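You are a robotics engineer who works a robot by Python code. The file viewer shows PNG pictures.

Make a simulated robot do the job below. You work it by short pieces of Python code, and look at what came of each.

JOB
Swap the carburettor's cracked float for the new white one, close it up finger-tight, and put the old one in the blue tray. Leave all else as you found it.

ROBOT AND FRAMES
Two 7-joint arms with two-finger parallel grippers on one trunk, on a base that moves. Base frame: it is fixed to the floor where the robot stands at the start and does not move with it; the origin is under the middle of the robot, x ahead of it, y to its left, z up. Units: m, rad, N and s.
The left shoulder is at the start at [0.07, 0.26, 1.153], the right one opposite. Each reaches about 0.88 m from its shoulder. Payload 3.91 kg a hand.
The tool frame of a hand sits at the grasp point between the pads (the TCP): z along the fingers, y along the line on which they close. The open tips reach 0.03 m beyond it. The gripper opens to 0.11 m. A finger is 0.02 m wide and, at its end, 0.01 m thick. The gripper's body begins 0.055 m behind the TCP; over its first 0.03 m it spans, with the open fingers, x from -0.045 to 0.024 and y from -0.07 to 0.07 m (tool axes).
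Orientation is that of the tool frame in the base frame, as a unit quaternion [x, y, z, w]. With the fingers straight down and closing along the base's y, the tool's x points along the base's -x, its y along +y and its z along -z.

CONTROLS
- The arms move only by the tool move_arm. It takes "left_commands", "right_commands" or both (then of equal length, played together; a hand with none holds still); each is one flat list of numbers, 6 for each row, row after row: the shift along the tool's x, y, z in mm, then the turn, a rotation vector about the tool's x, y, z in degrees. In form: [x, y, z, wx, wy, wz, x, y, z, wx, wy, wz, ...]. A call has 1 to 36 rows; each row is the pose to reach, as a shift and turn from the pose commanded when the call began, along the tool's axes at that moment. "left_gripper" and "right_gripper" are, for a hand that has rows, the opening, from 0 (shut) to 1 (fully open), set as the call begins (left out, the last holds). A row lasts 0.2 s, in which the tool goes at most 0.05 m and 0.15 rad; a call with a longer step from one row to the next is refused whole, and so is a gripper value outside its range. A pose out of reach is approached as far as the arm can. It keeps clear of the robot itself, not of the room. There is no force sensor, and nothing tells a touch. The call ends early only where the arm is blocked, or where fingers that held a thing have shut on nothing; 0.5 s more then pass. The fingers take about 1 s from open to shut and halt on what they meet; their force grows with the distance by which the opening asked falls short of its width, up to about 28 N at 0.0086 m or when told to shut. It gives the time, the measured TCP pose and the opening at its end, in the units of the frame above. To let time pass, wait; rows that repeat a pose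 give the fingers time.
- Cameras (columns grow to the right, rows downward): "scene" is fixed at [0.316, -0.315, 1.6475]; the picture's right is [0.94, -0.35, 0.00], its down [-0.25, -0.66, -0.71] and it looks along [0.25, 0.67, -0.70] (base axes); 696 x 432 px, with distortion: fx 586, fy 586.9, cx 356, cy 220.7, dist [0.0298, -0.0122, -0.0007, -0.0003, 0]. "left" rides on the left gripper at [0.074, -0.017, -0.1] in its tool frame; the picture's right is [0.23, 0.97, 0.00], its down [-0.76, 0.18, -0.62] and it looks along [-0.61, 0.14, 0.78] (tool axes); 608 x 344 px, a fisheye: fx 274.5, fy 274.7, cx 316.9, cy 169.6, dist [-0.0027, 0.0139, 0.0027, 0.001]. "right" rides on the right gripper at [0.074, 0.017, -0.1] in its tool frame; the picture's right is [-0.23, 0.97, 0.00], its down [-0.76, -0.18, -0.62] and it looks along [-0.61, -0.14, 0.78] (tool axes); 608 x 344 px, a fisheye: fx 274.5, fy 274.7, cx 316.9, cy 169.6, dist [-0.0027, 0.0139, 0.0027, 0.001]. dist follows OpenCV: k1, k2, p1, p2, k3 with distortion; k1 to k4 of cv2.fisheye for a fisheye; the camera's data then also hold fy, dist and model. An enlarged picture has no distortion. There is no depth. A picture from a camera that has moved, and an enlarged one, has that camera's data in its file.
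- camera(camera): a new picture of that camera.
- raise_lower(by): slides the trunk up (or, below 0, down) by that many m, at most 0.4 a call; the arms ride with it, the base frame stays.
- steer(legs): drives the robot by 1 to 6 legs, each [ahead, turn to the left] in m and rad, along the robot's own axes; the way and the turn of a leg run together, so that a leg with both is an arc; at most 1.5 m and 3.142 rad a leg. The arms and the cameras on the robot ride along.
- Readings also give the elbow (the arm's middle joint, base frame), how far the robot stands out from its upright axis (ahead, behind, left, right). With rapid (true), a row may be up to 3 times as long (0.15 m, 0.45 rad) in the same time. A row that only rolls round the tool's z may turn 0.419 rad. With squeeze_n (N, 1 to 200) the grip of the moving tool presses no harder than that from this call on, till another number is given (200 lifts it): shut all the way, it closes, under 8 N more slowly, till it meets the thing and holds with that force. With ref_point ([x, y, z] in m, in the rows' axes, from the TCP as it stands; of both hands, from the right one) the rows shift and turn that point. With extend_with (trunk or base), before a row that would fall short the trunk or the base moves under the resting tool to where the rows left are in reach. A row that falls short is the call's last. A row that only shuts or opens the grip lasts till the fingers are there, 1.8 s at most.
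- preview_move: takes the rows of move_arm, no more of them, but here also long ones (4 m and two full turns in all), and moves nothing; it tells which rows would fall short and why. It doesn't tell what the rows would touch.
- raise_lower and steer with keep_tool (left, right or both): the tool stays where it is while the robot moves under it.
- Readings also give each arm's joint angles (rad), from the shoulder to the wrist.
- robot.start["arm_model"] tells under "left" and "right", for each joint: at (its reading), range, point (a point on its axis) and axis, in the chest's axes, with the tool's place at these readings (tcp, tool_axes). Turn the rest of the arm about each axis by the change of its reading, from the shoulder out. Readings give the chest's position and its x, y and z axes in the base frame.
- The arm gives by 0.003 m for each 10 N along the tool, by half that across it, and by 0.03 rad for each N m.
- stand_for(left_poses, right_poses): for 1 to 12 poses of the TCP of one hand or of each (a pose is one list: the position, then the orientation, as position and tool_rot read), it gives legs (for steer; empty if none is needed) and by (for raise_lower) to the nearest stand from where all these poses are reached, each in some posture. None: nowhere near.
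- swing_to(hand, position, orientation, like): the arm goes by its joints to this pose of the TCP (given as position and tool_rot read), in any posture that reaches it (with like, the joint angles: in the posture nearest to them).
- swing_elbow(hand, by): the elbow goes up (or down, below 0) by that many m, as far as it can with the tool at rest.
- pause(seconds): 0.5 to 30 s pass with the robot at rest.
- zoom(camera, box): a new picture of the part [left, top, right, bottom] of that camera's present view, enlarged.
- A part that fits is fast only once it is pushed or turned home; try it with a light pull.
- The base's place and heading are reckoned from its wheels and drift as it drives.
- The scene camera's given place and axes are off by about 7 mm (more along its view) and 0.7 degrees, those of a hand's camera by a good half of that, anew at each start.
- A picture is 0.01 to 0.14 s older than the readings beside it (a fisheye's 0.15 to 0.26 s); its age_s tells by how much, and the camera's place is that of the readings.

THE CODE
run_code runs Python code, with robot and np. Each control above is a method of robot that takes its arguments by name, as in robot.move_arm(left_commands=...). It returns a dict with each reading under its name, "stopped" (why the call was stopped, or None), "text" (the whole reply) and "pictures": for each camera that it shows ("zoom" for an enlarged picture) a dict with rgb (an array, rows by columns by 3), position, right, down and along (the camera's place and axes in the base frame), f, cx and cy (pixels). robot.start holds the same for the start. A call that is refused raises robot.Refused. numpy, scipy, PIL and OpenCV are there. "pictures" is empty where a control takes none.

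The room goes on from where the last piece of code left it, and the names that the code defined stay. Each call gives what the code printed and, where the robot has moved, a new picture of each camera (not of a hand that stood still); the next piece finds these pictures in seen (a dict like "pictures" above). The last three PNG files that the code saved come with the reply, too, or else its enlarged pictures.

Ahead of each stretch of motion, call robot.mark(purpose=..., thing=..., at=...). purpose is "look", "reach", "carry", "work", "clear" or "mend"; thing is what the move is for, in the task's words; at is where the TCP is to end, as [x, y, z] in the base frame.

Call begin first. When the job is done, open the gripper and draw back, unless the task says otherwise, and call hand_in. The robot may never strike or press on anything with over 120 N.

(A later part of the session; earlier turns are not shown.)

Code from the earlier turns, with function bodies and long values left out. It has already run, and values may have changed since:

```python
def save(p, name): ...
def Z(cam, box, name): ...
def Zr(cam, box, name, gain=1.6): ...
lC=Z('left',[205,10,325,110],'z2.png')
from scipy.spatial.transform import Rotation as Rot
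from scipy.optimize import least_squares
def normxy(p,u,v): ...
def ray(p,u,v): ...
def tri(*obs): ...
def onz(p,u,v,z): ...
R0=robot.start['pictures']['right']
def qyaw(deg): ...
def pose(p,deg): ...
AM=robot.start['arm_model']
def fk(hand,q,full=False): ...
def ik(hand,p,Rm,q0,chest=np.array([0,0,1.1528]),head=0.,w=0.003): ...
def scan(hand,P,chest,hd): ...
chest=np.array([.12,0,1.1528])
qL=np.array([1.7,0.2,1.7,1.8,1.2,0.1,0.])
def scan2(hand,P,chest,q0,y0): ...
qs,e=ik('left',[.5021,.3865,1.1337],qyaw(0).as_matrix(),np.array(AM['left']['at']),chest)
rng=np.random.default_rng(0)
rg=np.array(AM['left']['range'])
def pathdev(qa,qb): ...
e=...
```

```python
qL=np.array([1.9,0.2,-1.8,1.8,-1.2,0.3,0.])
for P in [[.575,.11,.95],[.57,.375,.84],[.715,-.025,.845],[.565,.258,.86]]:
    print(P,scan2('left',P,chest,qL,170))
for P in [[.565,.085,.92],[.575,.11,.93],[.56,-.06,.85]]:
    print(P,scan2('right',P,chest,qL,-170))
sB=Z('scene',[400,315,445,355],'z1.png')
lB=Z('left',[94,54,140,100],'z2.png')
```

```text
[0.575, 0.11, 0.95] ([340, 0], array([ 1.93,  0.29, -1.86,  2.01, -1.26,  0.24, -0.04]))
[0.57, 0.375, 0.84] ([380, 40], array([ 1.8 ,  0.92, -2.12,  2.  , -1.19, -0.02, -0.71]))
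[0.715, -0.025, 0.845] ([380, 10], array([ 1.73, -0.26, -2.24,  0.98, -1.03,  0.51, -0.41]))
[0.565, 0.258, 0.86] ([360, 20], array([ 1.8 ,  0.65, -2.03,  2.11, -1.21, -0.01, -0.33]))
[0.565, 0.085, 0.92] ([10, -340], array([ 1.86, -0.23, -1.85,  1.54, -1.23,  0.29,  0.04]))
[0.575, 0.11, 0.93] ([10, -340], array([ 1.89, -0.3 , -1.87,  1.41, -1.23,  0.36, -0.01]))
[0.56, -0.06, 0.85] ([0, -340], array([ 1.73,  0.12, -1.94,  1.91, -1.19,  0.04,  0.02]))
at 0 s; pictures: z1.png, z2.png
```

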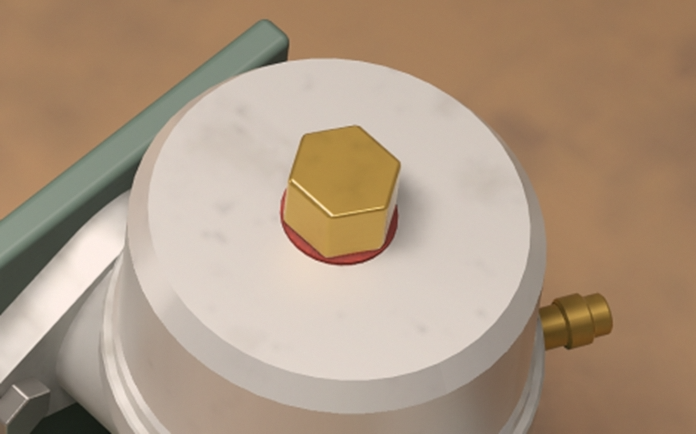

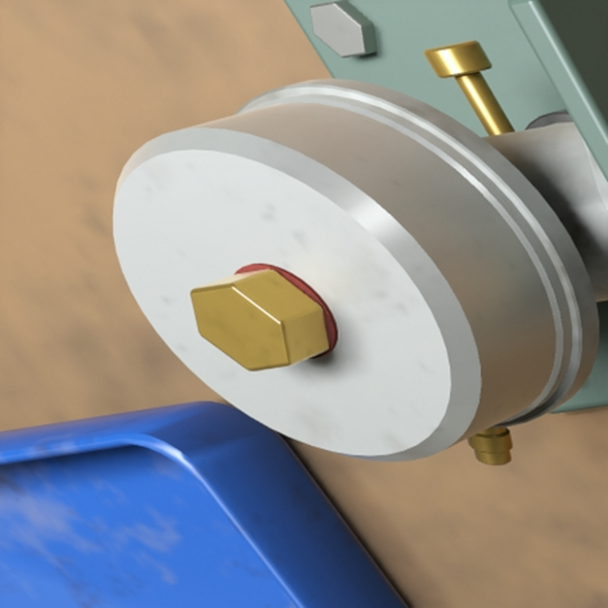

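```python
def hexfit(P):
    P=np.array(P)[:,:2];c=P.mean(0);d=P-c
    a=np.degrees(np.angle(np.exp(6j*np.arctan2(d[:,1],d[:,0])).mean()))/6
    return c,a,np.linalg.norm(d,axis=1)*1000
print(hexfit([onz(sB,u,v,.935) for u,v in [(289,180),(303,133),(357,125),(401,162),(388,208),(331,217)]]))
print(hexfit([onz(lB,u,v,.935) for u,v in [(191,290),(234,284),(284,322),(288,365),(248,371),(198,333)]]))
robot.mark(purpose='reach',thing='carburettor bowl bolt',at=[0.575,0.11,0.955])
st=robot.steer(legs=[[0.12,0.0]],keep_tool='left')
print(st['text'])
```

```text
(array([0.5821, 0.1147]), np.float64(-9.425101308795098), array([7.7057, 7.9299, 7.6771, 7.746 , 7.9319, 7.7499]))
(array([0.5747, 0.1141]), np.float64(-10.553722682706967), array([7.6361, 7.722 , 8.0299, 7.5333, 7.7737, 7.8744]))
time: 3.2
left_position: [0.4993, 0.3857, 1.1338]
left_tool_rot: [0.001, 1.0, 0.001, 0.0]
left_gripper_width: 0.1102
left_joint angles: [-0.258, 2.354, 0.588, 2.157, -1.25, 0.723, 2.62]
left_elbow: [0.2839, 0.5151, 1.4128]
right_position: [0.4853, -0.1173, 1.0453]
right_tool_rot: [0.001, 1.0, 0.0, 0.0]
right_gripper_width: 0.1101
right_joint angles: [2.012, 0.339, -1.47, 2.306, -1.461, 0.471, -2.697]
right_elbow: [0.5156, -0.3569, 1.312]
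trunk travel left (down, up): [-0.663, 0.277]
robot x, y, heading: [0.1167, -0.0016, -0.001]
stands out: [0.48, 0.284, 0.598, 0.426]
chest position: [0.1167, -0.0006, 1.1528]
chest axes: [[1.0, -0.0015, 0.0004], [0.0015, 1.0, 0.0], [-0.0004, 0.0, 1.0]]
at 3 s; pictures: scene, right, left
```

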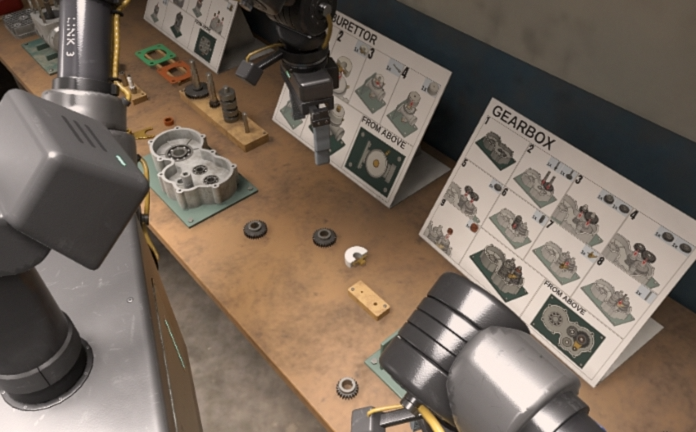

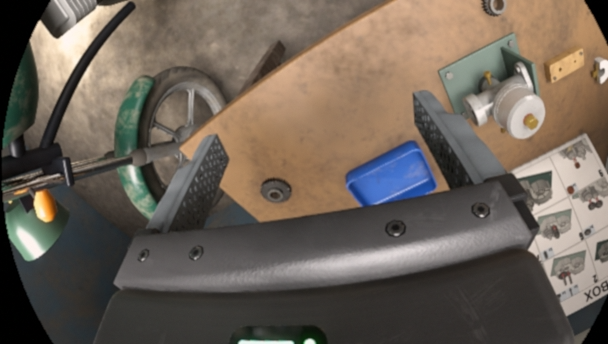

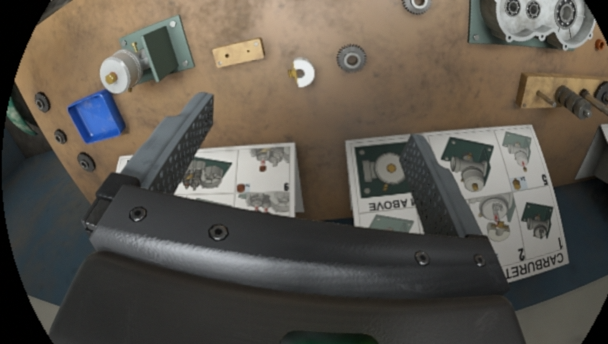

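```python
ST={'cur':st}
def cur(hand):
    s=ST['cur'];return np.array(s[hand+'_position']),Rot.from_quat(s[hand+'_tool_rot'])
def chestpose():
    s=ST['cur'];return np.array(s['chest position']),s['robot x, y, heading'][2]
r1=Z('right',[435,25,555,145],'z1.png')
l1=Z('left',[92,5,202,105],'z2.png')
l1c=Z('left',[205,10,325,110],'z3.png')
ch,hd=chestpose()
qa=np.array(st['left_joint angles'])
qb,e=ik('left',[.572,.114,1.05],qyaw(50).as_matrix(),np.array([2.2,.3,-1.8,2.05,-1.3,.5,-2.1]),ch,hd)
print(qb,e,pathdev(qa,qb))
for t in np.linspace(0,1,11):
    P,Rr,pts=fk('left',qa+(qb-qa)*t,True);print(round(t,1),P+ch,Rr[:,2],pts[3]+ch,P+ch+Rr@[.074,-.017,-.1])
print(type(st['left_tool_rot']),repr(st['left_tool_rot']),repr(st['left_position']))
```

```text
[ 2.1616  0.306  -1.828   1.9717 -1.2806  0.4894 -2.1744] 0.000230919937977674 (np.float64(0.1122649932830031), np.float64(0.04120043054291758), np.float64(49.75883757274035))
0.0 [0.4989 0.3862 1.1335] [-0.001   0.0006 -1.    ] [0.2826 0.5155 1.4163] [0.425  0.369  1.2335]
0.1 [0.4803 0.441  1.1247] [ 0.0951 -0.1617 -0.9823] [0.2191 0.5705 1.3681] [0.3953 0.4607 1.215 ]
0.2 [0.4709 0.4638 1.0932] [ 0.1691 -0.3405 -0.9249] [0.1849 0.6106 1.2973] [0.3865 0.5246 1.1636]
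0.3 [0.4794 0.4519 1.0542] [ 0.1981 -0.5144 -0.8344] [0.1871 0.6332 1.2198] [0.4144 0.5498 1.0983]
0.4 [0.5029 0.4084 1.0234] [ 0.1651 -0.6578 -0.7348] [0.2247 0.6372 1.1527] [0.478  0.5294 1.0456]
0.5 [0.5303 0.3423 1.0096] [ 0.0715 -0.7458 -0.6623] [0.2889 0.6226 1.111 ] [0.5577 0.4636 1.0269]
0.6 [0.5502 0.2666 1.0115] [-0.0557 -0.7579 -0.65  ] [0.3654 0.5907 1.1039] [0.6229 0.3625 1.0473]
0.7 [0.5574 0.1955 1.0208] [-0.1687 -0.6825 -0.7111] [0.4373 0.5438 1.133 ] [0.6481 0.246  1.0914]
0.8 [0.5565 0.1417 1.0292] [-0.2146 -0.5201 -0.8267] [0.4895 0.4849 1.1925] [0.6278 0.1403 1.1325]
0.9 [0.5581 0.1138 1.0358] [-0.158  -0.2841 -0.9457] [0.5111 0.4173 1.2706] [0.5808 0.0695 1.1511]
1.0 [0.5719 0.1145 1.05  ] [ 0. -0. -1.] [0.4981 0.3448 1.3525] [0.5374 0.0468 1.15  ]
<class 'list'> [0.001, 1.0, 0.001, 0.0] [0.4993, 0.3857, 1.1338]
at 3 s; pictures: z1.png, z2.png, z3.png
```

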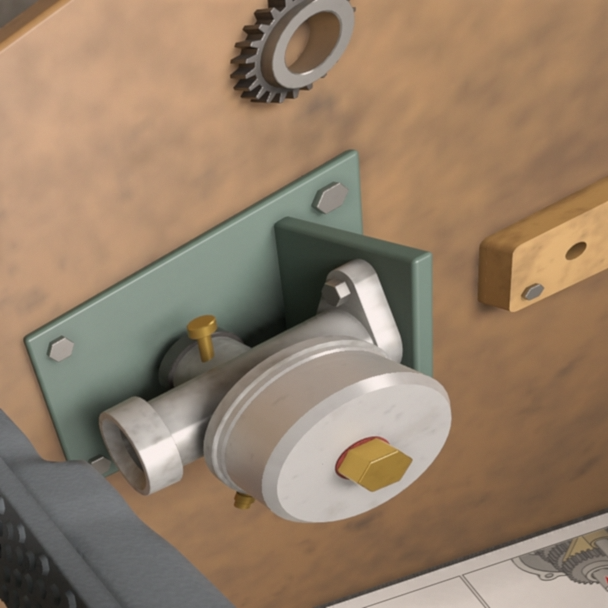

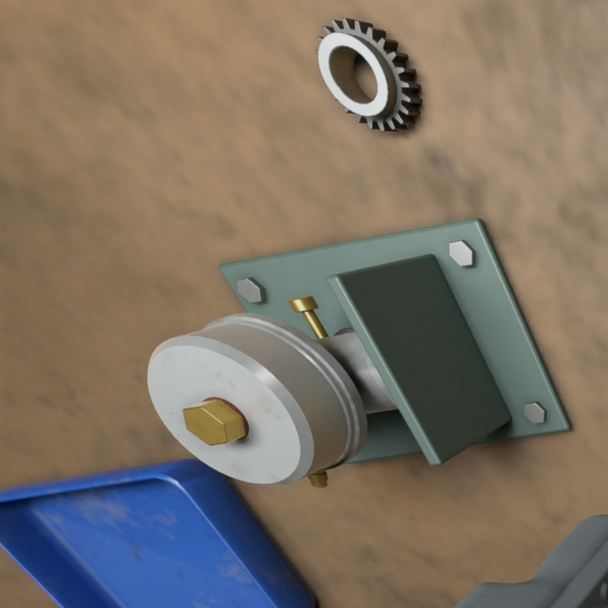

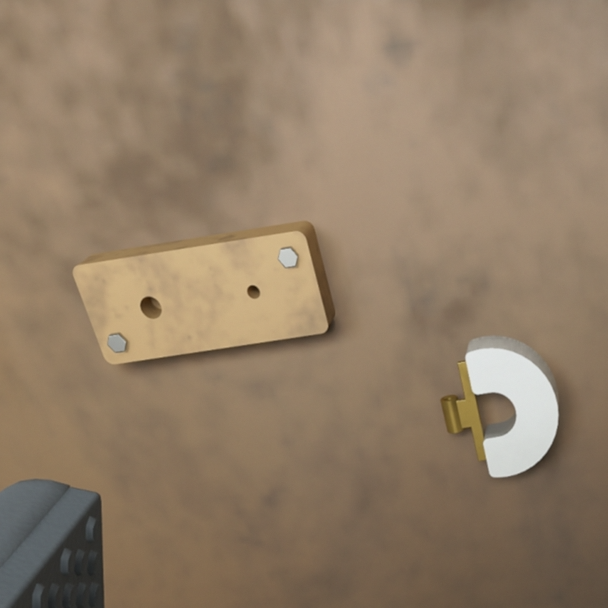

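```python
robot.mark(purpose='reach',thing='carburettor bowl bolt',at=[0.572,0.114,1.05])
try:
    st=robot.swing_to(hand='left',position=[.572,.114,1.05],orientation=list(qyaw(50).as_quat()),like=list(qb));ST['cur']=st
    print(st['text'])
except robot.Refused as ex: print('refused',ex)
```

```text
refused it found no way there; nothing moved
at 3 s; pictures: scene
```

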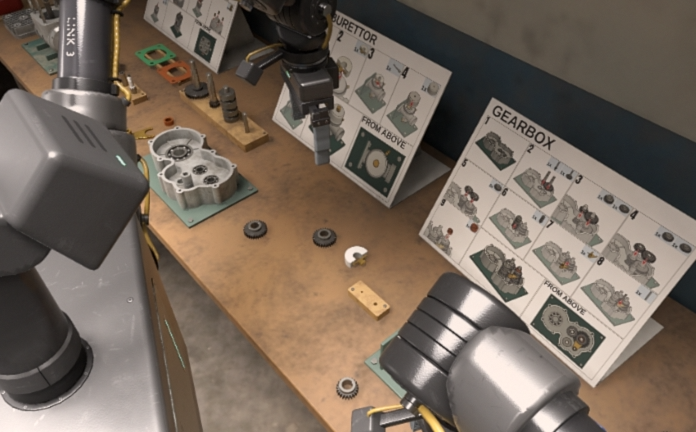

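```python
def rel(hand,P,Rt,base=None):
    p0,R0_=cur(hand) if base is None else base
    return list(R0_.inv().apply(np.array(P)-p0)*1000)+list(np.degrees((R0_.inv()*Rt).as_rotvec()))
pv=robot.preview_move(left_commands=rel('left',[.572,.114,1.05],qyaw(50)));print(pv['text'])
for z in (1.05,1.02):
  for seed in ([2.2,.3,-1.8,2.05,-1.3,.5,-2.1],[2.35,.25,-2.05,2.05,-1.0,.55,-2.1],[2.57,.16,-2.39,2.07,-.61,.63,-2.1],[2.65,.05,-2.55,2.07,-.4,.63,-2.1]):
    q,e=ik('left',[.572,.114,z],qyaw(50).as_matrix(),np.array(seed),ch,hd);print(z,q,round(e,2),np.round(pathdev(qa,q),3))
```

```text
left hand would fall short: row 1 (row 1: joint 7 at its end (1 is at the shoulder); short by 0.231 m and 0.681 rad; another posture of the arm reaches the last pose; with extend_with the robot looks for a place from which the rows are in reach)
1.05 [ 2.1616  0.306  -1.828   1.9717 -1.2806  0.4894 -2.1744] 0.0 [ 0.112  0.041 49.759]
1.05 [ 2.3233  0.2499 -2.0789  1.9934 -1.0012  0.5458 -2.1252] 0.0 [ 0.102  0.03  54.868]
1.05 [ 2.5058  0.1187 -2.3934  2.0142 -0.6102  0.5979 -2.0449] 0.0 [ 0.09   0.02  62.312]
1.05 [ 2.5801  0.0306 -2.545   2.021  -0.4029  0.6145 -1.9994] 0.0 [ 0.096  0.026 66.317]
1.02 [ 2.1047  0.3036 -1.8491  1.9964 -1.2563  0.4173 -2.1512] 0.0 [ 0.12   0.027 48.674]
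1.02 [ 2.2655  0.2431 -2.0975  2.0159 -0.9812  0.469  -2.1058] 0.0 [ 0.109  0.015 53.962]
1.02 [ 2.446   0.1066 -2.4079  2.0345 -0.5982  0.5171 -2.0326] 0.0 [ 0.097  0.016 61.564]
1.02 [ 2.5194  0.0159 -2.5577  2.0406 -0.3953  0.5325 -1.9913] 0.0 [ 0.102  0.023 65.69 ]
at 3 s; pictures: scene
```

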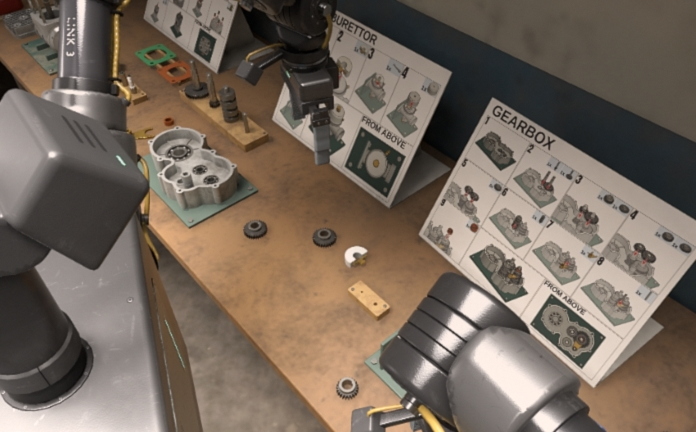

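```python
done=False
for tgt in ([.572,.114,1.05],[.565,.17,1.05],[.555,.24,1.05]):
  for seed in ([2.35,.25,-2.05,2.05,-1.0,.55,-2.1],[2.57,.16,-2.39,2.07,-.61,.63,-2.1],[2.05,.35,-1.66,2.0,-1.44,.45,-2.1]):
    q,e=ik('left',tgt,qyaw(50).as_matrix(),np.array(seed),ch,hd)
    robot.mark(purpose='reach',thing='carburettor bowl bolt',at=tgt)
    try:
        st=robot.swing_to(hand='left',position=tgt,orientation=[float(x) for x in qyaw(50).as_quat()],like=[float(x) for x in q]);ST['cur']=st
        print(tgt,q,st['text']);done=True;break
    except robot.Refused as ex: print('refused',tgt,q,np.round(pathdev(qa,q),3),ex)
  if done:break
```

```text
refused [0.572, 0.114, 1.05] [ 2.3233  0.2499 -2.0789  1.9934 -1.0012  0.5458 -2.1252] [ 0.102  0.03  54.868] it found no way there; nothing moved
refused [0.572, 0.114, 1.05] [ 2.5058  0.1187 -2.3934  2.0142 -0.6102  0.5979 -2.0449] [ 0.09   0.02  62.312] it found no way there; nothing moved
refused [0.572, 0.114, 1.05] [ 2.0588  0.3205 -1.6733  1.9564 -1.4426  0.4487 -2.1978] [ 0.119  0.048 46.906] it found no way there; nothing moved
refused [0.565, 0.17, 1.05] [ 2.3574  0.3838 -2.1291  2.0841 -1.0215  0.5221 -2.1987] [ 0.104  0.035 51.256] it found no way there; nothing moved
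refused [0.565, 0.17, 1.05] [ 2.5467  0.2295 -2.473   2.0995 -0.6252  0.5629 -2.1398] [ 0.095  0.028 59.146] it found no way there; nothing moved
refused [0.565, 0.17, 1.05] [ 2.0717  0.4678 -1.6824  2.0574 -1.4632  0.449  -2.2499] [ 0.119  0.048 42.993] it found no way there; nothing moved
refused [0.555, 0.24, 1.05] [ 2.4115  0.551  -2.2067  2.1597 -1.0693  0.5034 -2.3303] [ 0.111  0.043 46.822] it found no way there; nothing moved
refused [0.555, 0.24, 1.05] [ 2.5959  0.3812 -2.5651  2.1702 -0.6913  0.5324 -2.2933] [ 0.103  0.04  54.696] it found no way there; nothing moved
refused [0.555, 0.24, 1.05] [ 2.1286  0.6484 -1.753   2.1435 -1.4661  0.4577 -2.3603] [ 0.122  0.049 38.924] it found no way there; nothing moved
at 3 s; pictures: scene
```

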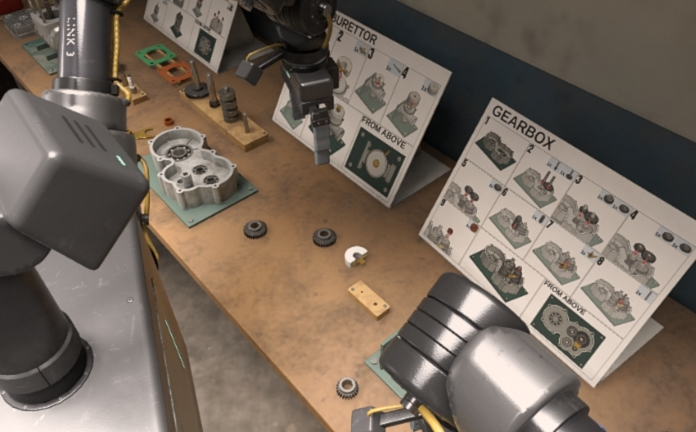

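```python
import time
done=False;t0=time.time()
for tgt,yw in (([.572,.114,1.13],50),([.56,.20,1.15],50),([.572,.114,1.13],170),([.572,.114,1.13],290),([.54,.28,1.15],50),([.54,.28,1.15],290)):
  for seed in ([2.35,.25,-2.05,2.05,-1.0,.55,-2.1],[2.57,.16,-2.39,2.07,-.61,.63,-2.1]):
    seed=np.array(seed);seed[6]+=np.radians(yw-50)
    q,e=ik('left',tgt,qyaw(yw).as_matrix(),seed,ch,hd)
    robot.mark(purpose='reach',thing='carburettor bowl bolt',at=tgt)
    try:
        st=robot.swing_to(hand='left',position=tgt,orientation=[float(x) for x in qyaw(yw).as_quat()],like=[float(x) for x in q]);ST['cur']=st
        print(tgt,yw,q,st['text']);done=True;break
    except robot.Refused as ex: print('refused',tgt,yw,q,np.round(pathdev(qa,q),3),ex,round(time.time()-t0,1))
  if done:break
```

```text
refused [0.572, 0.114, 1.13] 50 [ 2.4724  0.2462 -2.0568  1.8887 -1.0657  0.7545 -2.2178] [ 0.083  0.078 57.656] it found no way there; nothing moved 0.4
refused [0.572, 0.114, 1.13] 50 [ 2.6504  0.1325 -2.3733  1.92   -0.6494  0.8228 -2.1032] [ 0.075  0.07  64.584] it found no way there; nothing moved 1.0
refused [0.56, 0.2, 1.15] 50 [ 2.5719  0.4306 -2.1398  1.9801 -1.1352  0.7815 -2.3784] [ 0.09   0.08  53.146] it found no way there; nothing moved 1.4
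refused [0.56, 0.2, 1.15] 50 [ 2.7637  0.2794 -2.5082  2.0073 -0.6948  0.8453 -2.2822] [ 0.093  0.077 60.771] it found no way there; nothing moved 1.8
refused [0.572, 0.114, 1.13] 170 [ 2.4724  0.2463 -2.0568  1.8888 -1.0657  0.7545 -0.1233] [ 0.083  0.078 57.655] it found no way there; nothing moved 2.2
refused [0.572, 0.114, 1.13] 170 [ 2.6504  0.1325 -2.3733  1.92   -0.6494  0.8228 -0.0087] [ 0.075  0.07  64.584] it found no way there; nothing moved 2.6
refused [0.572, 0.114, 1.13] 290 [ 2.4724  0.2462 -2.0568  1.8887 -1.0657  0.7545  1.971 ] [ 0.083  0.078 57.657] it found no way there; nothing moved 3.0
refused [0.572, 0.114, 1.13] 290 [ 2.6504  0.1324 -2.3733  1.92   -0.6494  0.8228  2.0856] [ 0.075  0.07  64.585] it found no way there; nothing moved 3.5
refused [0.54, 0.28, 1.15] 50 [ 2.6571  0.6068 -2.2326  2.0649 -1.2221  0.766  -2.5415] [ 0.101  0.087 48.207] it found no way there; nothing moved 3.8
refused [0.54, 0.28, 1.15] 50 [ 2.8242  0.462  -2.5656  2.0832 -0.8688  0.8127 -2.4871] [ 0.11   0.088 54.718] it found no way there; nothing moved 4.2
refused [0.54, 0.28, 1.15] 290 [ 2.6571  0.6068 -2.2325  2.0649 -1.222   0.766   1.6474] [ 0.101  0.087 48.207] it found no way there; nothing moved 4.6
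refused [0.54, 0.28, 1.15] 290 [ 2.8242  0.4619 -2.5656  2.0833 -0.8686  0.8127  1.7018] [ 0.11   0.088 54.722] it found no way there; nothing moved 4.9
at 3 s; pictures: scene
```

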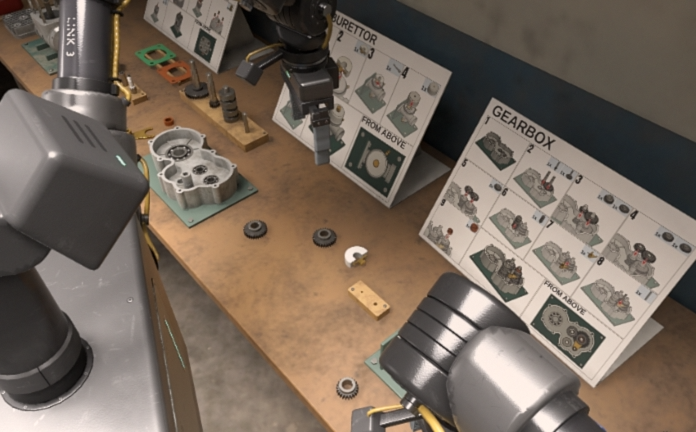

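```python
done=False;t0=time.time()
for tgt,yw in (([.572,.114,1.05],50),([.572,.114,1.02],50),([.572,.114,1.05],110),([.572,.114,1.05],170),([.572,.114,1.05],230),([.572,.114,1.05],290)):
  for seed in ([2.35,.25,-2.05,2.05,-1.0,.55,-2.1],[2.57,.16,-2.39,2.07,-.61,.63,-2.1],None):
    kw={}
    if seed is not None:
        seed=np.array(seed);seed[6]+=np.radians(yw-50)
        q,e=ik('left',tgt,qyaw(yw).as_matrix(),seed,ch,hd);kw=dict(like=[float(x) for x in q])
    robot.mark(purpose='reach',thing='carburettor bowl bolt',at=tgt)
    try:
        st=robot.swing_to(hand='left',position=tgt,orientation=[float(x) for x in qyaw(yw).as_quat()],**kw);ST['cur']=st
        print(tgt,yw,kw,st['text']);done=True;break
    except robot.Refused as ex: print('refused',tgt,yw,bool(kw),np.round(pathdev(qa,q),3),ex,round(time.time()-t0,1))
  if done:break
```

```text
refused [0.572, 0.114, 1.05] 50 True [ 0.102  0.03  54.868] it found no way there; nothing moved 0.4
refused [0.572, 0.114, 1.05] 50 True [ 0.09   0.02  62.312] it found no way there; nothing moved 0.7
refused [0.572, 0.114, 1.05] 50 False [ 0.09   0.02  62.312] it found no way there; nothing moved 1.3
refused [0.572, 0.114, 1.02] 50 True [ 0.109  0.015 53.962] it found no way there; nothing moved 1.6
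refused [0.572, 0.114, 1.02] 50 True [ 0.097  0.016 61.564] it found no way there; nothing moved 2.0
refused [0.572, 0.114, 1.02] 50 False [ 0.097  0.016 61.564] it found no way there; nothing moved 2.3
refused [0.572, 0.114, 1.05] 110 True [ 0.102  0.03  54.867] it found no way there; nothing moved 2.7
refused [0.572, 0.114, 1.05] 110 True [ 0.09   0.02  62.312] it found no way there; nothing moved 3.1
refused [0.572, 0.114, 1.05] 110 False [ 0.09   0.02  62.312] it found no way there; nothing moved 3.7
refused [0.572, 0.114, 1.05] 170 True [ 0.102  0.03  54.868] it found no way there; nothing moved 4.0
refused [0.572, 0.114, 1.05] 170 True [ 0.09   0.02  62.312] it found no way there; nothing moved 4.3
refused [0.572, 0.114, 1.05] 170 False [ 0.09   0.02  62.312] it found no way there; nothing moved 4.7
refused [0.572, 0.114, 1.05] 230 True [ 0.102  0.03  54.868] it found no way there; nothing moved 5.0
refused [0.572, 0.114, 1.05] 230 True [ 0.09   0.02  62.313] it found no way there; nothing moved 5.4
refused [0.572, 0.114, 1.05] 230 False [ 0.09   0.02  62.313] it found no way there; nothing moved 6.2
refused [0.572, 0.114, 1.05] 290 True [ 0.102  0.03  54.869] it found no way there; nothing moved 6.6
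refused [0.572, 0.114, 1.05] 290 True [ 0.09   0.02  62.314] it found no way there; nothing moved 6.9
refused [0.572, 0.114, 1.05] 290 False [ 0.09   0.02  62.314] it found no way there; nothing moved 7.5
at 3 s; pictures: scene
```

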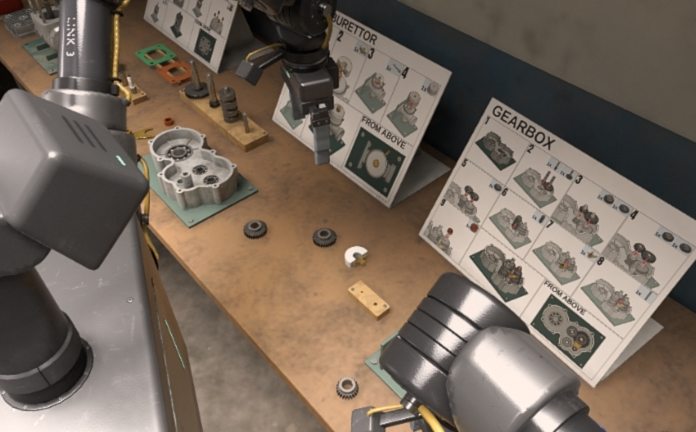

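```python
c=[]
for x in (.42,.48,.54,.60):
  for y in (.15,.25,.35,.45,.55):
    for z in (.98,1.03,1.08,1.2,1.3):
      for seed in ([2.35,.45,-2.05,2.05,-1.0,.55,-2.1],[2.0,.6,-1.66,2.0,-1.44,.45,-2.1]):
        q,e=ik('left',[x,y,z],qyaw(110).as_matrix(),np.array(seed)+np.r_[np.zeros(6),1.0],ch,hd)
        if e<.3: c.append((x,y,z,*pathdev(qa,q),q))
c=[a for a in c if a[4]<.045]
c.sort(key=lambda a:a[5])
for a in c[:12]+c[-5:]: print(np.round(a[:6],3),a[6].round(2))
print(len(c))
for a in sorted(c,key=lambda a:a[4])[:12]: print(np.round(a[:6],3),a[6].round(2))
```

```text
[ 0.48   0.45   0.98   0.117  0.031 26.072] [ 2.46  1.21 -2.33  2.27 -1.47  0.28 -1.83]
[ 0.48   0.45   0.98   0.116  0.032 26.756] [ 2.5   1.2  -2.38  2.27 -1.44  0.28 -1.83]
[ 0.48   0.35   0.98   0.13   0.021 26.853] [ 2.11  1.03 -1.87  2.45 -1.47  0.3  -1.39]
[ 0.54   0.45   0.98   0.132  0.037 27.488] [ 2.26  1.11 -2.17  2.04 -1.47  0.27 -1.94]
[ 0.54   0.35   0.98   0.143  0.029 29.198] [ 2.06  0.94 -1.9   2.2  -1.47  0.27 -1.56]
[ 0.48   0.35   1.03   0.126  0.036 30.779] [ 2.3   1.   -1.93  2.42 -1.47  0.46 -1.42]
[ 0.6    0.35   0.98   0.154  0.04  31.975] [ 2.01  0.85 -1.91  1.94 -1.47  0.27 -1.73]
[ 0.48   0.25   0.98   0.127  0.015 32.702] [ 1.97  0.73 -1.68  2.51 -1.42  0.3  -1.01]
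[ 0.48   0.35   0.98   0.122  0.026 33.114] [ 2.39  0.93 -2.3   2.44 -1.21  0.27 -1.41]
[ 0.54   0.25   0.98   0.139  0.024 33.721] [ 1.94  0.7  -1.73  2.25 -1.46  0.28 -1.24]
[ 0.48   0.25   1.03   0.118  0.026 35.266] [ 2.09  0.74 -1.63  2.48 -1.44  0.47 -1.03]
[ 0.48   0.35   1.03   0.121  0.039 35.472] [ 2.52  0.93 -2.26  2.42 -1.26  0.44 -1.43]
[ 0.42   0.15   1.3    0.08   0.006 56.619] [ 2.84  0.39 -1.75  1.94 -1.47  1.21 -1.29]
[ 0.48   0.15   1.3    0.084  0.026 58.541] [ 2.83  0.29 -1.96  1.77 -1.47  1.17 -1.51]
[ 0.42   0.15   1.3    0.075  0.004 58.648] [ 2.94  0.37 -1.91  1.96 -1.27  1.25 -1.24]
[ 0.48   0.15   1.3    0.079  0.023 60.801] [ 2.91  0.27 -2.1   1.8  -1.26  1.22 -1.44]
[ 0.54   0.15   1.3    0.095  0.043 65.49 ] [ 2.89  0.14 -2.34  1.62 -1.13  1.27 -1.56]
49
[ 0.48   0.15   0.98   0.107  0.002 48.331] [ 2.23  0.33 -2.05  2.41 -0.96  0.25 -0.79]
[ 0.48   0.15   1.03   0.093  0.003 50.   ] [ 2.35  0.37 -2.    2.39 -0.96  0.42 -0.81]
[ 0.42   0.15   1.3    0.075  0.004 58.648] [ 2.94  0.37 -1.91  1.96 -1.27  1.25 -1.24]
[ 0.48   0.15   0.98   0.122  0.005 40.328] [ 1.94  0.41 -1.64  2.42 -1.37  0.28 -0.76]
[ 0.42   0.15   1.3    0.08   0.006 56.619] [ 2.84  0.39 -1.75  1.94 -1.47  1.21 -1.29]
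[ 0.42   0.15   1.08   0.066  0.007 55.644] [ 2.67  0.35 -2.08  2.51 -0.7   0.55 -0.64]
[ 0.54   0.15   0.98   0.116  0.007 48.991] [ 2.2   0.34 -2.1   2.2  -0.99  0.31 -1.  ]
[ 0.42   0.15   1.08   0.066  0.007 55.512] [ 2.66  0.35 -2.07  2.51 -0.7   0.56 -0.64]
[ 0.48   0.25   0.98   0.117  0.012 40.571] [ 2.29  0.63 -2.17  2.49 -1.04  0.24 -1.04]
[ 0.48   0.25   0.98   0.127  0.015 32.702] [ 1.97  0.73 -1.68  2.51 -1.42  0.3  -1.01]
[ 0.6    0.15   0.98   0.127  0.017 50.985] [ 2.17  0.3  -2.16  1.96 -1.    0.38 -1.19]
[ 0.54   0.15   0.98   0.134  0.017 40.532] [ 1.92  0.42 -1.68  2.18 -1.41  0.28 -1.03]
at 3 s; pictures: none, as the robot has not moved
```

```python
done=False;t0=time.time()
for tgt in ([.52,.15,1.03],[.48,.15,1.03],[.52,.25,1.02],[.49,.25,1.0],[.54,.25,.98],[.5,.35,1.03],[.54,.35,.98],[.49,.35,.98],[.5,.45,.98]):
  for yw in (110,290):
   for seed in ([2.35,.45,-2.05,2.05,-1.0,.55,-2.1],[2.0,.6,-1.66,2.0,-1.44,.45,-2.1]):
    seed=np.array(seed);seed[6]+=np.radians(yw-50)
    q,e=ik('left',tgt,qyaw(yw).as_matrix(),seed,ch,hd);kw=dict(like=[float(x) for x in q])
    robot.mark(purpose='reach',thing='carburettor bowl bolt',at=tgt)
    try:
        st=robot.swing_to(hand='left',position=tgt,orientation=[float(x) for x in qyaw(yw).as_quat()],**kw);ST['cur']=st
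        print(tgt,yw,kw,st['text']);done=True;break
    except robot.Refused as ex: print('refused',tgt,yw,np.round(pathdev(qa,q),3),ex,round(time.time()-t0,1))
   if done:break
  if done:break
```

```text
refused [0.52, 0.15, 1.03] 110 [ 0.1    0.013 50.243] it found no way there; nothing moved 0.5
refused [0.52, 0.15, 1.03] 110 [ 0.115  0.029 42.497] it found no way there; nothing moved 0.9
refused [0.52, 0.15, 1.03] 290 [ 0.1    0.013 50.245] it found no way there; nothing moved 1.3
refused [0.52, 0.15, 1.03] 290 [ 0.115  0.029 42.499] it found no way there; nothing moved 1.7
refused [0.48, 0.15, 1.03] 110 [ 0.093  0.003 49.981] it found no way there; nothing moved 2.1
refused [0.48, 0.15, 1.03] 110 [ 0.107  0.019 42.669] it found no way there; nothing moved 2.5
refused [0.48, 0.15, 1.03] 290 [ 0.093  0.003 49.983] it found no way there; nothing moved 2.9
refused [0.48, 0.15, 1.03] 290 [ 0.107  0.019 42.671] it found no way there; nothing moved 3.3
refused [0.52, 0.25, 1.02] 110 [ 0.116  0.025 43.184] it found no way there; nothing moved 3.7
refused [0.52, 0.25, 1.02] 110 [ 0.127  0.032 35.357] it found no way there; nothing moved 4.1
refused [0.52, 0.25, 1.02] 290 [ 0.116  0.025 43.186] it found no way there; nothing moved 4.5
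refused [0.52, 0.25, 1.02] 290 [ 0.127  0.032 35.359] it found no way there; nothing moved 5.0
refused [0.49, 0.25, 1.0] 110 [ 0.115  0.015 41.575] it found no way there; nothing moved 5.4
refused [0.49, 0.25, 1.0] 110 [ 0.126  0.02  33.771] it found no way there; nothing moved 5.9
refused [0.49, 0.25, 1.0] 290 [ 0.115  0.015 41.577] it found no way there; nothing moved 6.3
[0.49, 0.25, 1.0] 290 {'like': [2.012313602644078, 0.7290799940097922, -1.6648138304784623, 2.457860347151696, -1.4400714439090314, 0.36331480436000946, 2.0871701327105803]} time: 9.8
left_position: [0.4897, 0.2508, 0.9995]
left_tool_rot: [0.573, 0.82, 0.0, 0.0]
left_gripper_width: 0.1102
left_joint angles: [2.068, 0.724, -1.745, 2.457, -1.379, 0.358, 2.087]
left_elbow: [0.4551, 0.4861, 1.2958]
right_position: [0.4858, -0.1172, 1.0451]
right_tool_rot: [0.001, 1.0, 0.0, 0.0]
right_gripper_width: 0.1101
right_joint angles: [2.012, 0.339, -1.47, 2.306, -1.461, 0.473, -2.697]
right_elbow: [0.515, -0.3556, 1.3108]
trunk travel left (down, up): [-0.663, 0.277]
robot x, y, heading: [0.1166, -0.0017, -0.001]
stands out: [0.481, 0.284, 0.558, 0.426]
chest position: [0.1172, -0.0005, 1.1526]
chest axes: [[1.0, -0.0015, -0.0002], [0.0015, 1.0, -0.0002], [0.0002, 0.0002, 1.0]]
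at 10 s; pictures: scene, left
```

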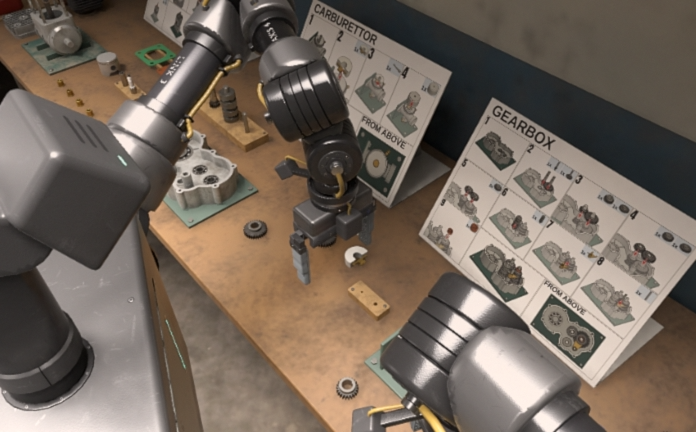

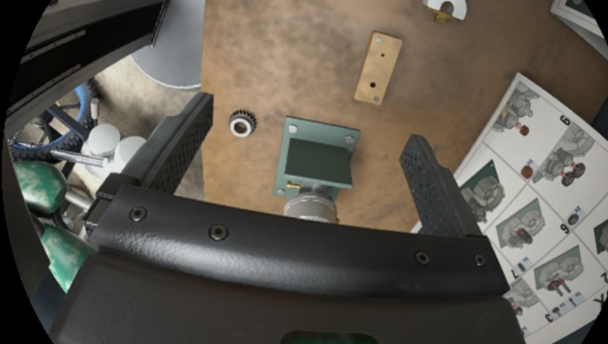

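```python
l2a=Z('left',[265,105,375,215],'z1.png')
l2b=Z('left',[335,22,425,112],'z2.png')
r1b=Z('right',[535,30,608,100],'z3.png')
```

```text
at 10 s; pictures: z1.png, z2.png, z3.png
```

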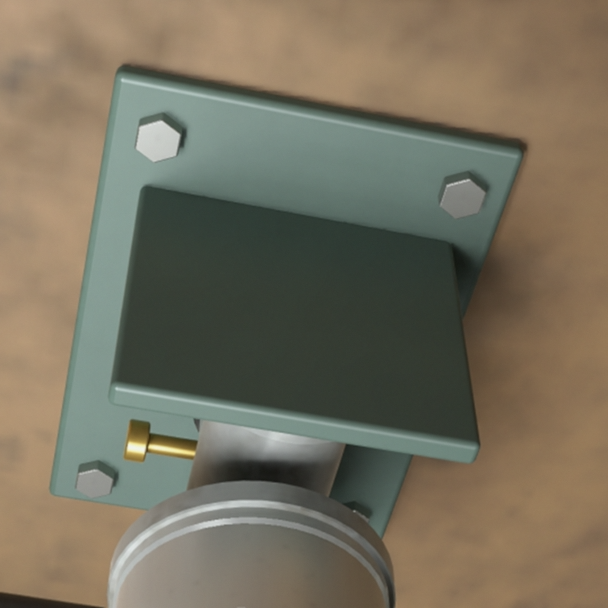

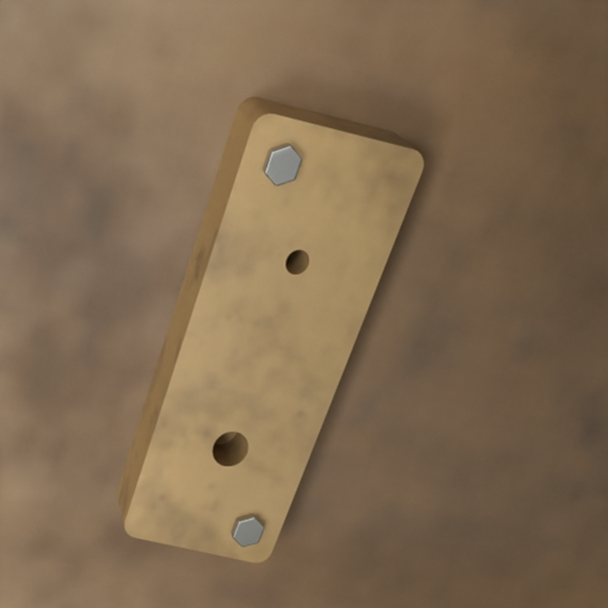

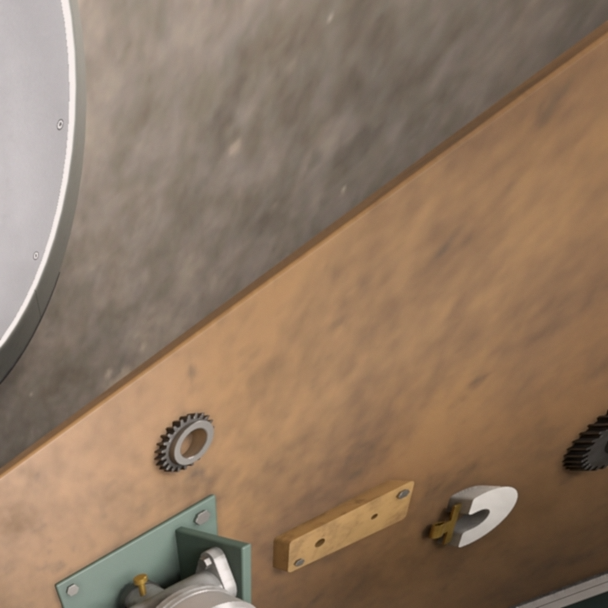

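```python
CMD={'left':(np.array([.49,.25,1.0]),qyaw(290)),'right':cur('right')}
YAW={'left':290.,'right':0.}
def brief(s,hands=('left','right')):
    for h in hands:
        Rm=Rot.from_quat(s[h+'_tool_rot']);P,Rc=CMD[h]
        print(h,'pos',s[h+'_position'],'err mm',((np.array(s[h+'_position'])-P)*1000).round(1),'rot err deg',np.degrees((Rm*Rc.inv()).as_rotvec()).round(2),'w',s[h+'_gripper_width'],'q',s[h+'_joint angles'])
    print('t',s['time'],'stopped',s['stopped'],'chest',s['chest position'])
def path(hand,wps,v=.2,w=90.,blend=.02,nmin=2,ease=True):
    """wps: list of (x,y,z,yaw). Rounded corners, eased speed. Returns rows of (x,y,z,yaw)."""
    pts=[np.r_[CMD[hand][0],YAW[hand]]]+[np.array(a,float) for a in wps]
    dense=[pts[0]]
    for i in range(1,len(pts)):
        if i<len(pts)-1:
            a,b,c=pts[i-1],pts[i],pts[i+1]
            la=np.linalg.norm((b-a)[:3])+1e-9;lc=np.linalg.norm((c-b)[:3])+1e-9
            A=b+(a-b)*min(.5,blend/la);C=b+(c-b)*min(.5,blend/lc)
            dense+=list(np.linspace(dense[-1],A,40)[1:])
            for t in np.linspace(0,1,20)[1:]: dense.append((1-t)**2*A+2*t*(1-t)*b+t*t*C)
        else: dense+=list(np.linspace(dense[-1],pts[i],40)[1:])
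    D=np.array(dense);d=np.diff(D,axis=0)
    dt=np.maximum(np.linalg.norm(d[:,:3],axis=1)/v,np.abs(d[:,3])/w)+1e-9;T=np.r_[0,np.cumsum(dt)]
    ta=min(.4,T[-1]) if ease else 1e-6;tot=T[-1]+ta
    n=max(nmin,int(np.ceil(tot/.2)));t=np.arange(1,n+1)/n*tot
    s=np.where(t<ta,t*t/(2*ta),np.where(t>tot-ta,T[-1]-(tot-t)**2/(2*ta),t-ta/2))
    return np.array([np.interp(s,T,D[:,k]) for k in range(4)]).T
TILT={'left':Rot.identity(),'right':Rot.identity()}
def rows_of(hand,pp):
    return [float(x) for r in pp for x in rel(hand,r[:3],TILT[hand]*qyaw(r[3]),CMD[hand])]
def run(left=None,right=None,preview=False,quiet=False,**kw):
    pp={h:np.array(p,float) for h,p in (('left',left),('right',right)) if p is not None}
    n=max(len(p) for p in pp.values())
    for h in pp: pp[h]=np.vstack([pp[h]]+[pp[h][-1:]]*(n-len(pp[h])))
    args={h+'_commands':rows_of(h,pp[h]) for h in pp}
    if preview:
        r=robot.preview_move(**args);print(n,'rows:',r['text']);return r
    s=robot.move_arm(**args,**kw);ST['cur']=s
    for h in pp:
        CMD[h]=(pp[h][-1,:3].copy(),TILT[h]*qyaw(pp[h][-1,3]));YAW[h]=pp[h][-1,3]
    if s['stopped']: print(s['text'])
    if not quiet or s['stopped']: brief(s,list(pp))
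    return s
def here(hand,n=1): return [np.r_[CMD[hand][0],YAW[hand]]]*n
pp=path('left',[(.572,.114,1.0,170)],w=100)
pv=run(left=pp,preview=True)
if 'short' not in pv['text']:
    robot.mark(purpose='reach',thing='carburettor bowl bolt',at=[.572,.114,.955])
    s=run(left=pp,left_gripper=0.35);print(s['text'])
```

```text
9 rows: every row is in reach
Traceback (most recent call last):
  File "code22", line 48, in <module>
    s=run(left=pp,left_gripper=0.35);print(s['text'])
  File "code22", line 37, in run
    s=robot.move_arm(**args,**kw);ST['cur']=s
Refused: row 2 steps farther than a row can; nothing moved
at 10 s; pictures: scene
```

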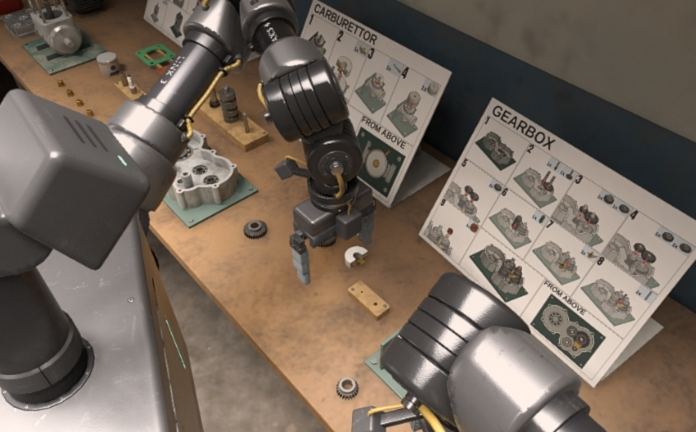

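```python
path.__defaults__=(.2,42.,.02,2,True)
pp=path('left',[(.572,.114,1.0,170)])
robot.mark(purpose='reach',thing='carburettor bowl bolt',at=[.572,.114,.955])
s=run(left=pp,left_gripper=0.35);print(s['text'])
l3=Z('left',[200,10,420,200],'z1.png')
```

```text
left pos [0.5724, 0.1149, 0.9993] err mm [ 0.4  0.9 -0.7] rot err deg [ 0.1  -0.12  0.02] w 0.0381 q [2.107, 0.288, -1.929, 2.016, -1.175, 0.377, -0.033]
t 13.7 stopped None chest [0.1175, -0.0003, 1.1532]
time: 13.7
left_position: [0.5724, 0.1149, 0.9993]
left_tool_rot: [0.996, -0.087, 0.001, -0.001]
left_gripper_width: 0.0381
left_joint angles: [2.107, 0.288, -1.929, 2.016, -1.175, 0.377, -0.033]
left_elbow: [0.5133, 0.3375, 1.3316]
right_position: [0.4858, -0.1172, 1.0433]
right_tool_rot: [0.001, 1.0, 0.0, 0.0]
right_gripper_width: 0.1101
right_joint angles: [2.011, 0.339, -1.471, 2.307, -1.459, 0.469, -2.697]
right_elbow: [0.5177, -0.3578, 1.3136]
left joints allow a turn about the tool's z of: [2.967, -2.967]
trunk travel left (down, up): [-0.663, 0.277]
robot x, y, heading: [0.1166, -0.0017, -0.001]
stands out: [0.556, 0.284, 0.408, 0.426]
chest position: [0.1175, -0.0003, 1.1532]
chest axes: [[1.0, -0.0015, -0.0002], [0.0015, 1.0, -0.0001], [0.0002, 0.0001, 1.0]]
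at 14 s; pictures: scene, left, z1.png
```

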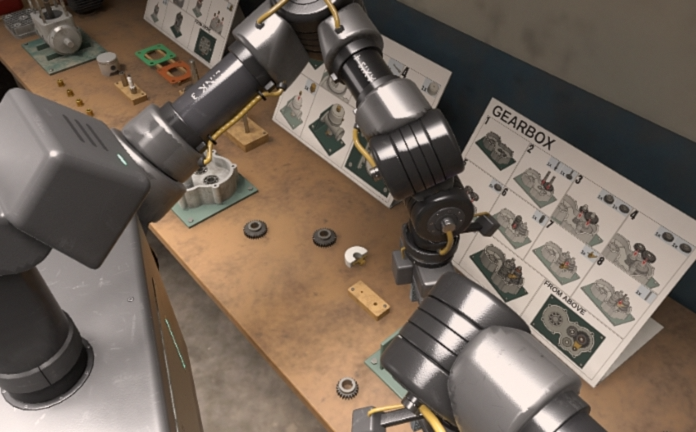

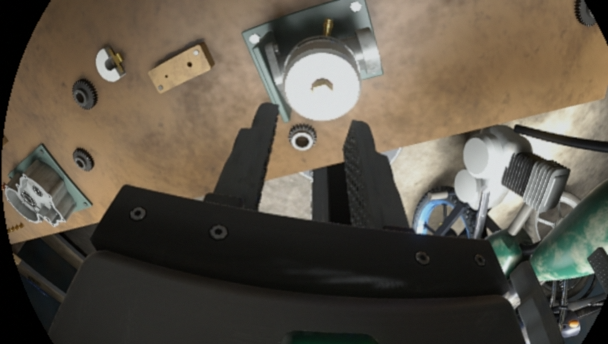

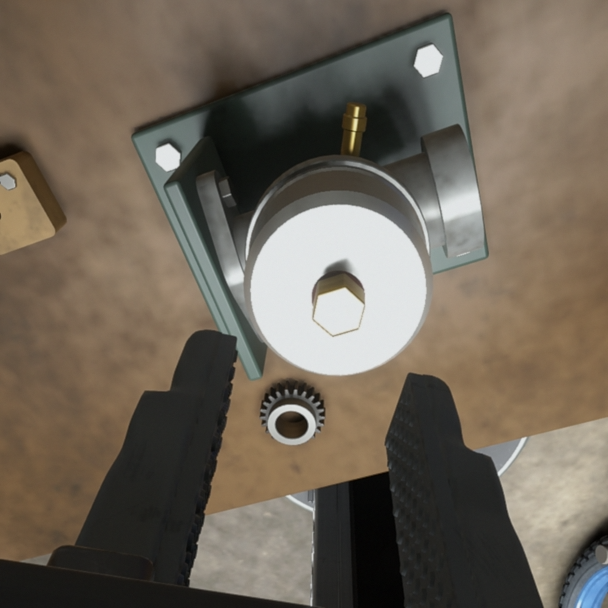

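```python
l3b=Z('left',[298,62,348,112],'z1.png')
l3c=Z('left',[90,25,220,110],'z2.png')
pp=path('left',[(.572,.114,.985,50)])
s=run(left=pp)
l4=Z('left',[210,0,430,200],'z3.png')
```

```text
left pos [0.5722, 0.1156, 0.9853] err mm [0.2 1.6 0.3] rot err deg [-0.1  -0.05 -0.2 ] w 0.0381 q [2.169, 0.251, -2.073, 2.035, -1.016, 0.37, -2.098]
t 17.5 stopped None chest [0.1177, -0.0006, 1.1521]
at 18 s; pictures: scene, left, z1.png, z2.png, z3.png
```

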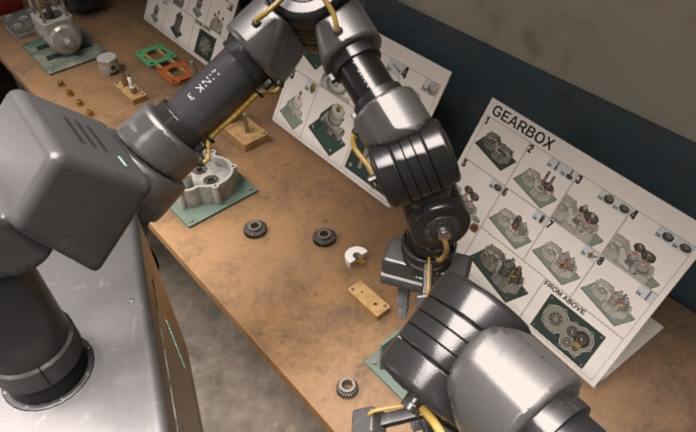

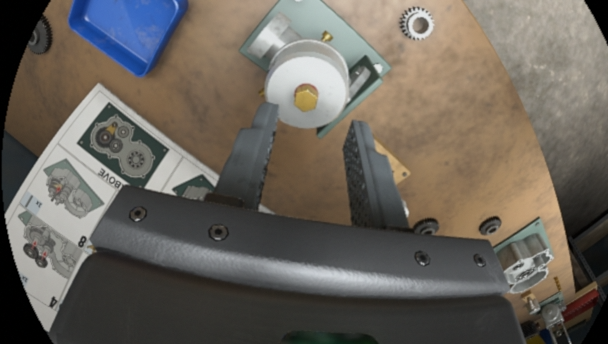

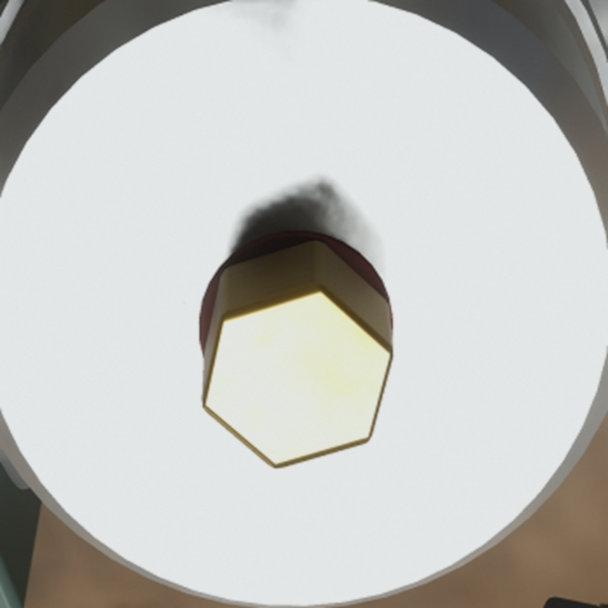

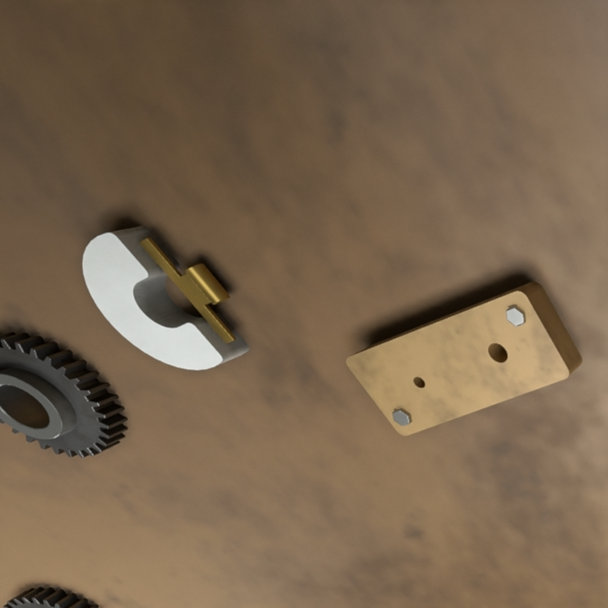

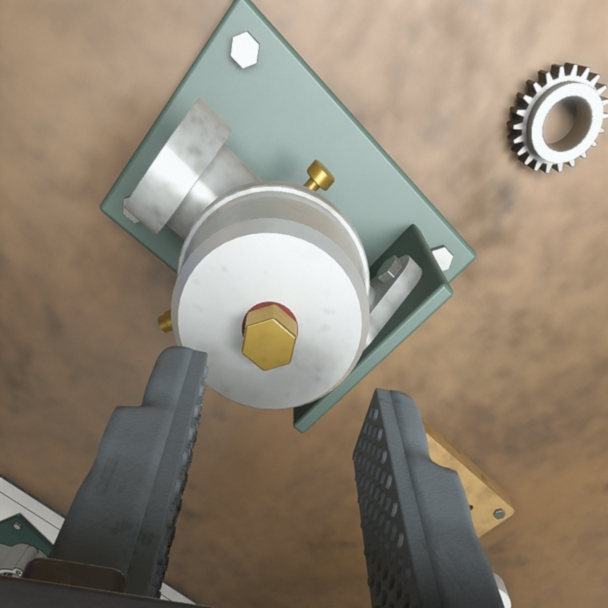

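```python
l4b=Z('left',[282,73,332,123],'z1.png')
l4f=Z('left',[255,85,375,175],'z2.png')
r2=Z('right',[490,75,600,185],'z3.png')
```

```text
at 18 s; pictures: z1.png, z2.png, z3.png
```

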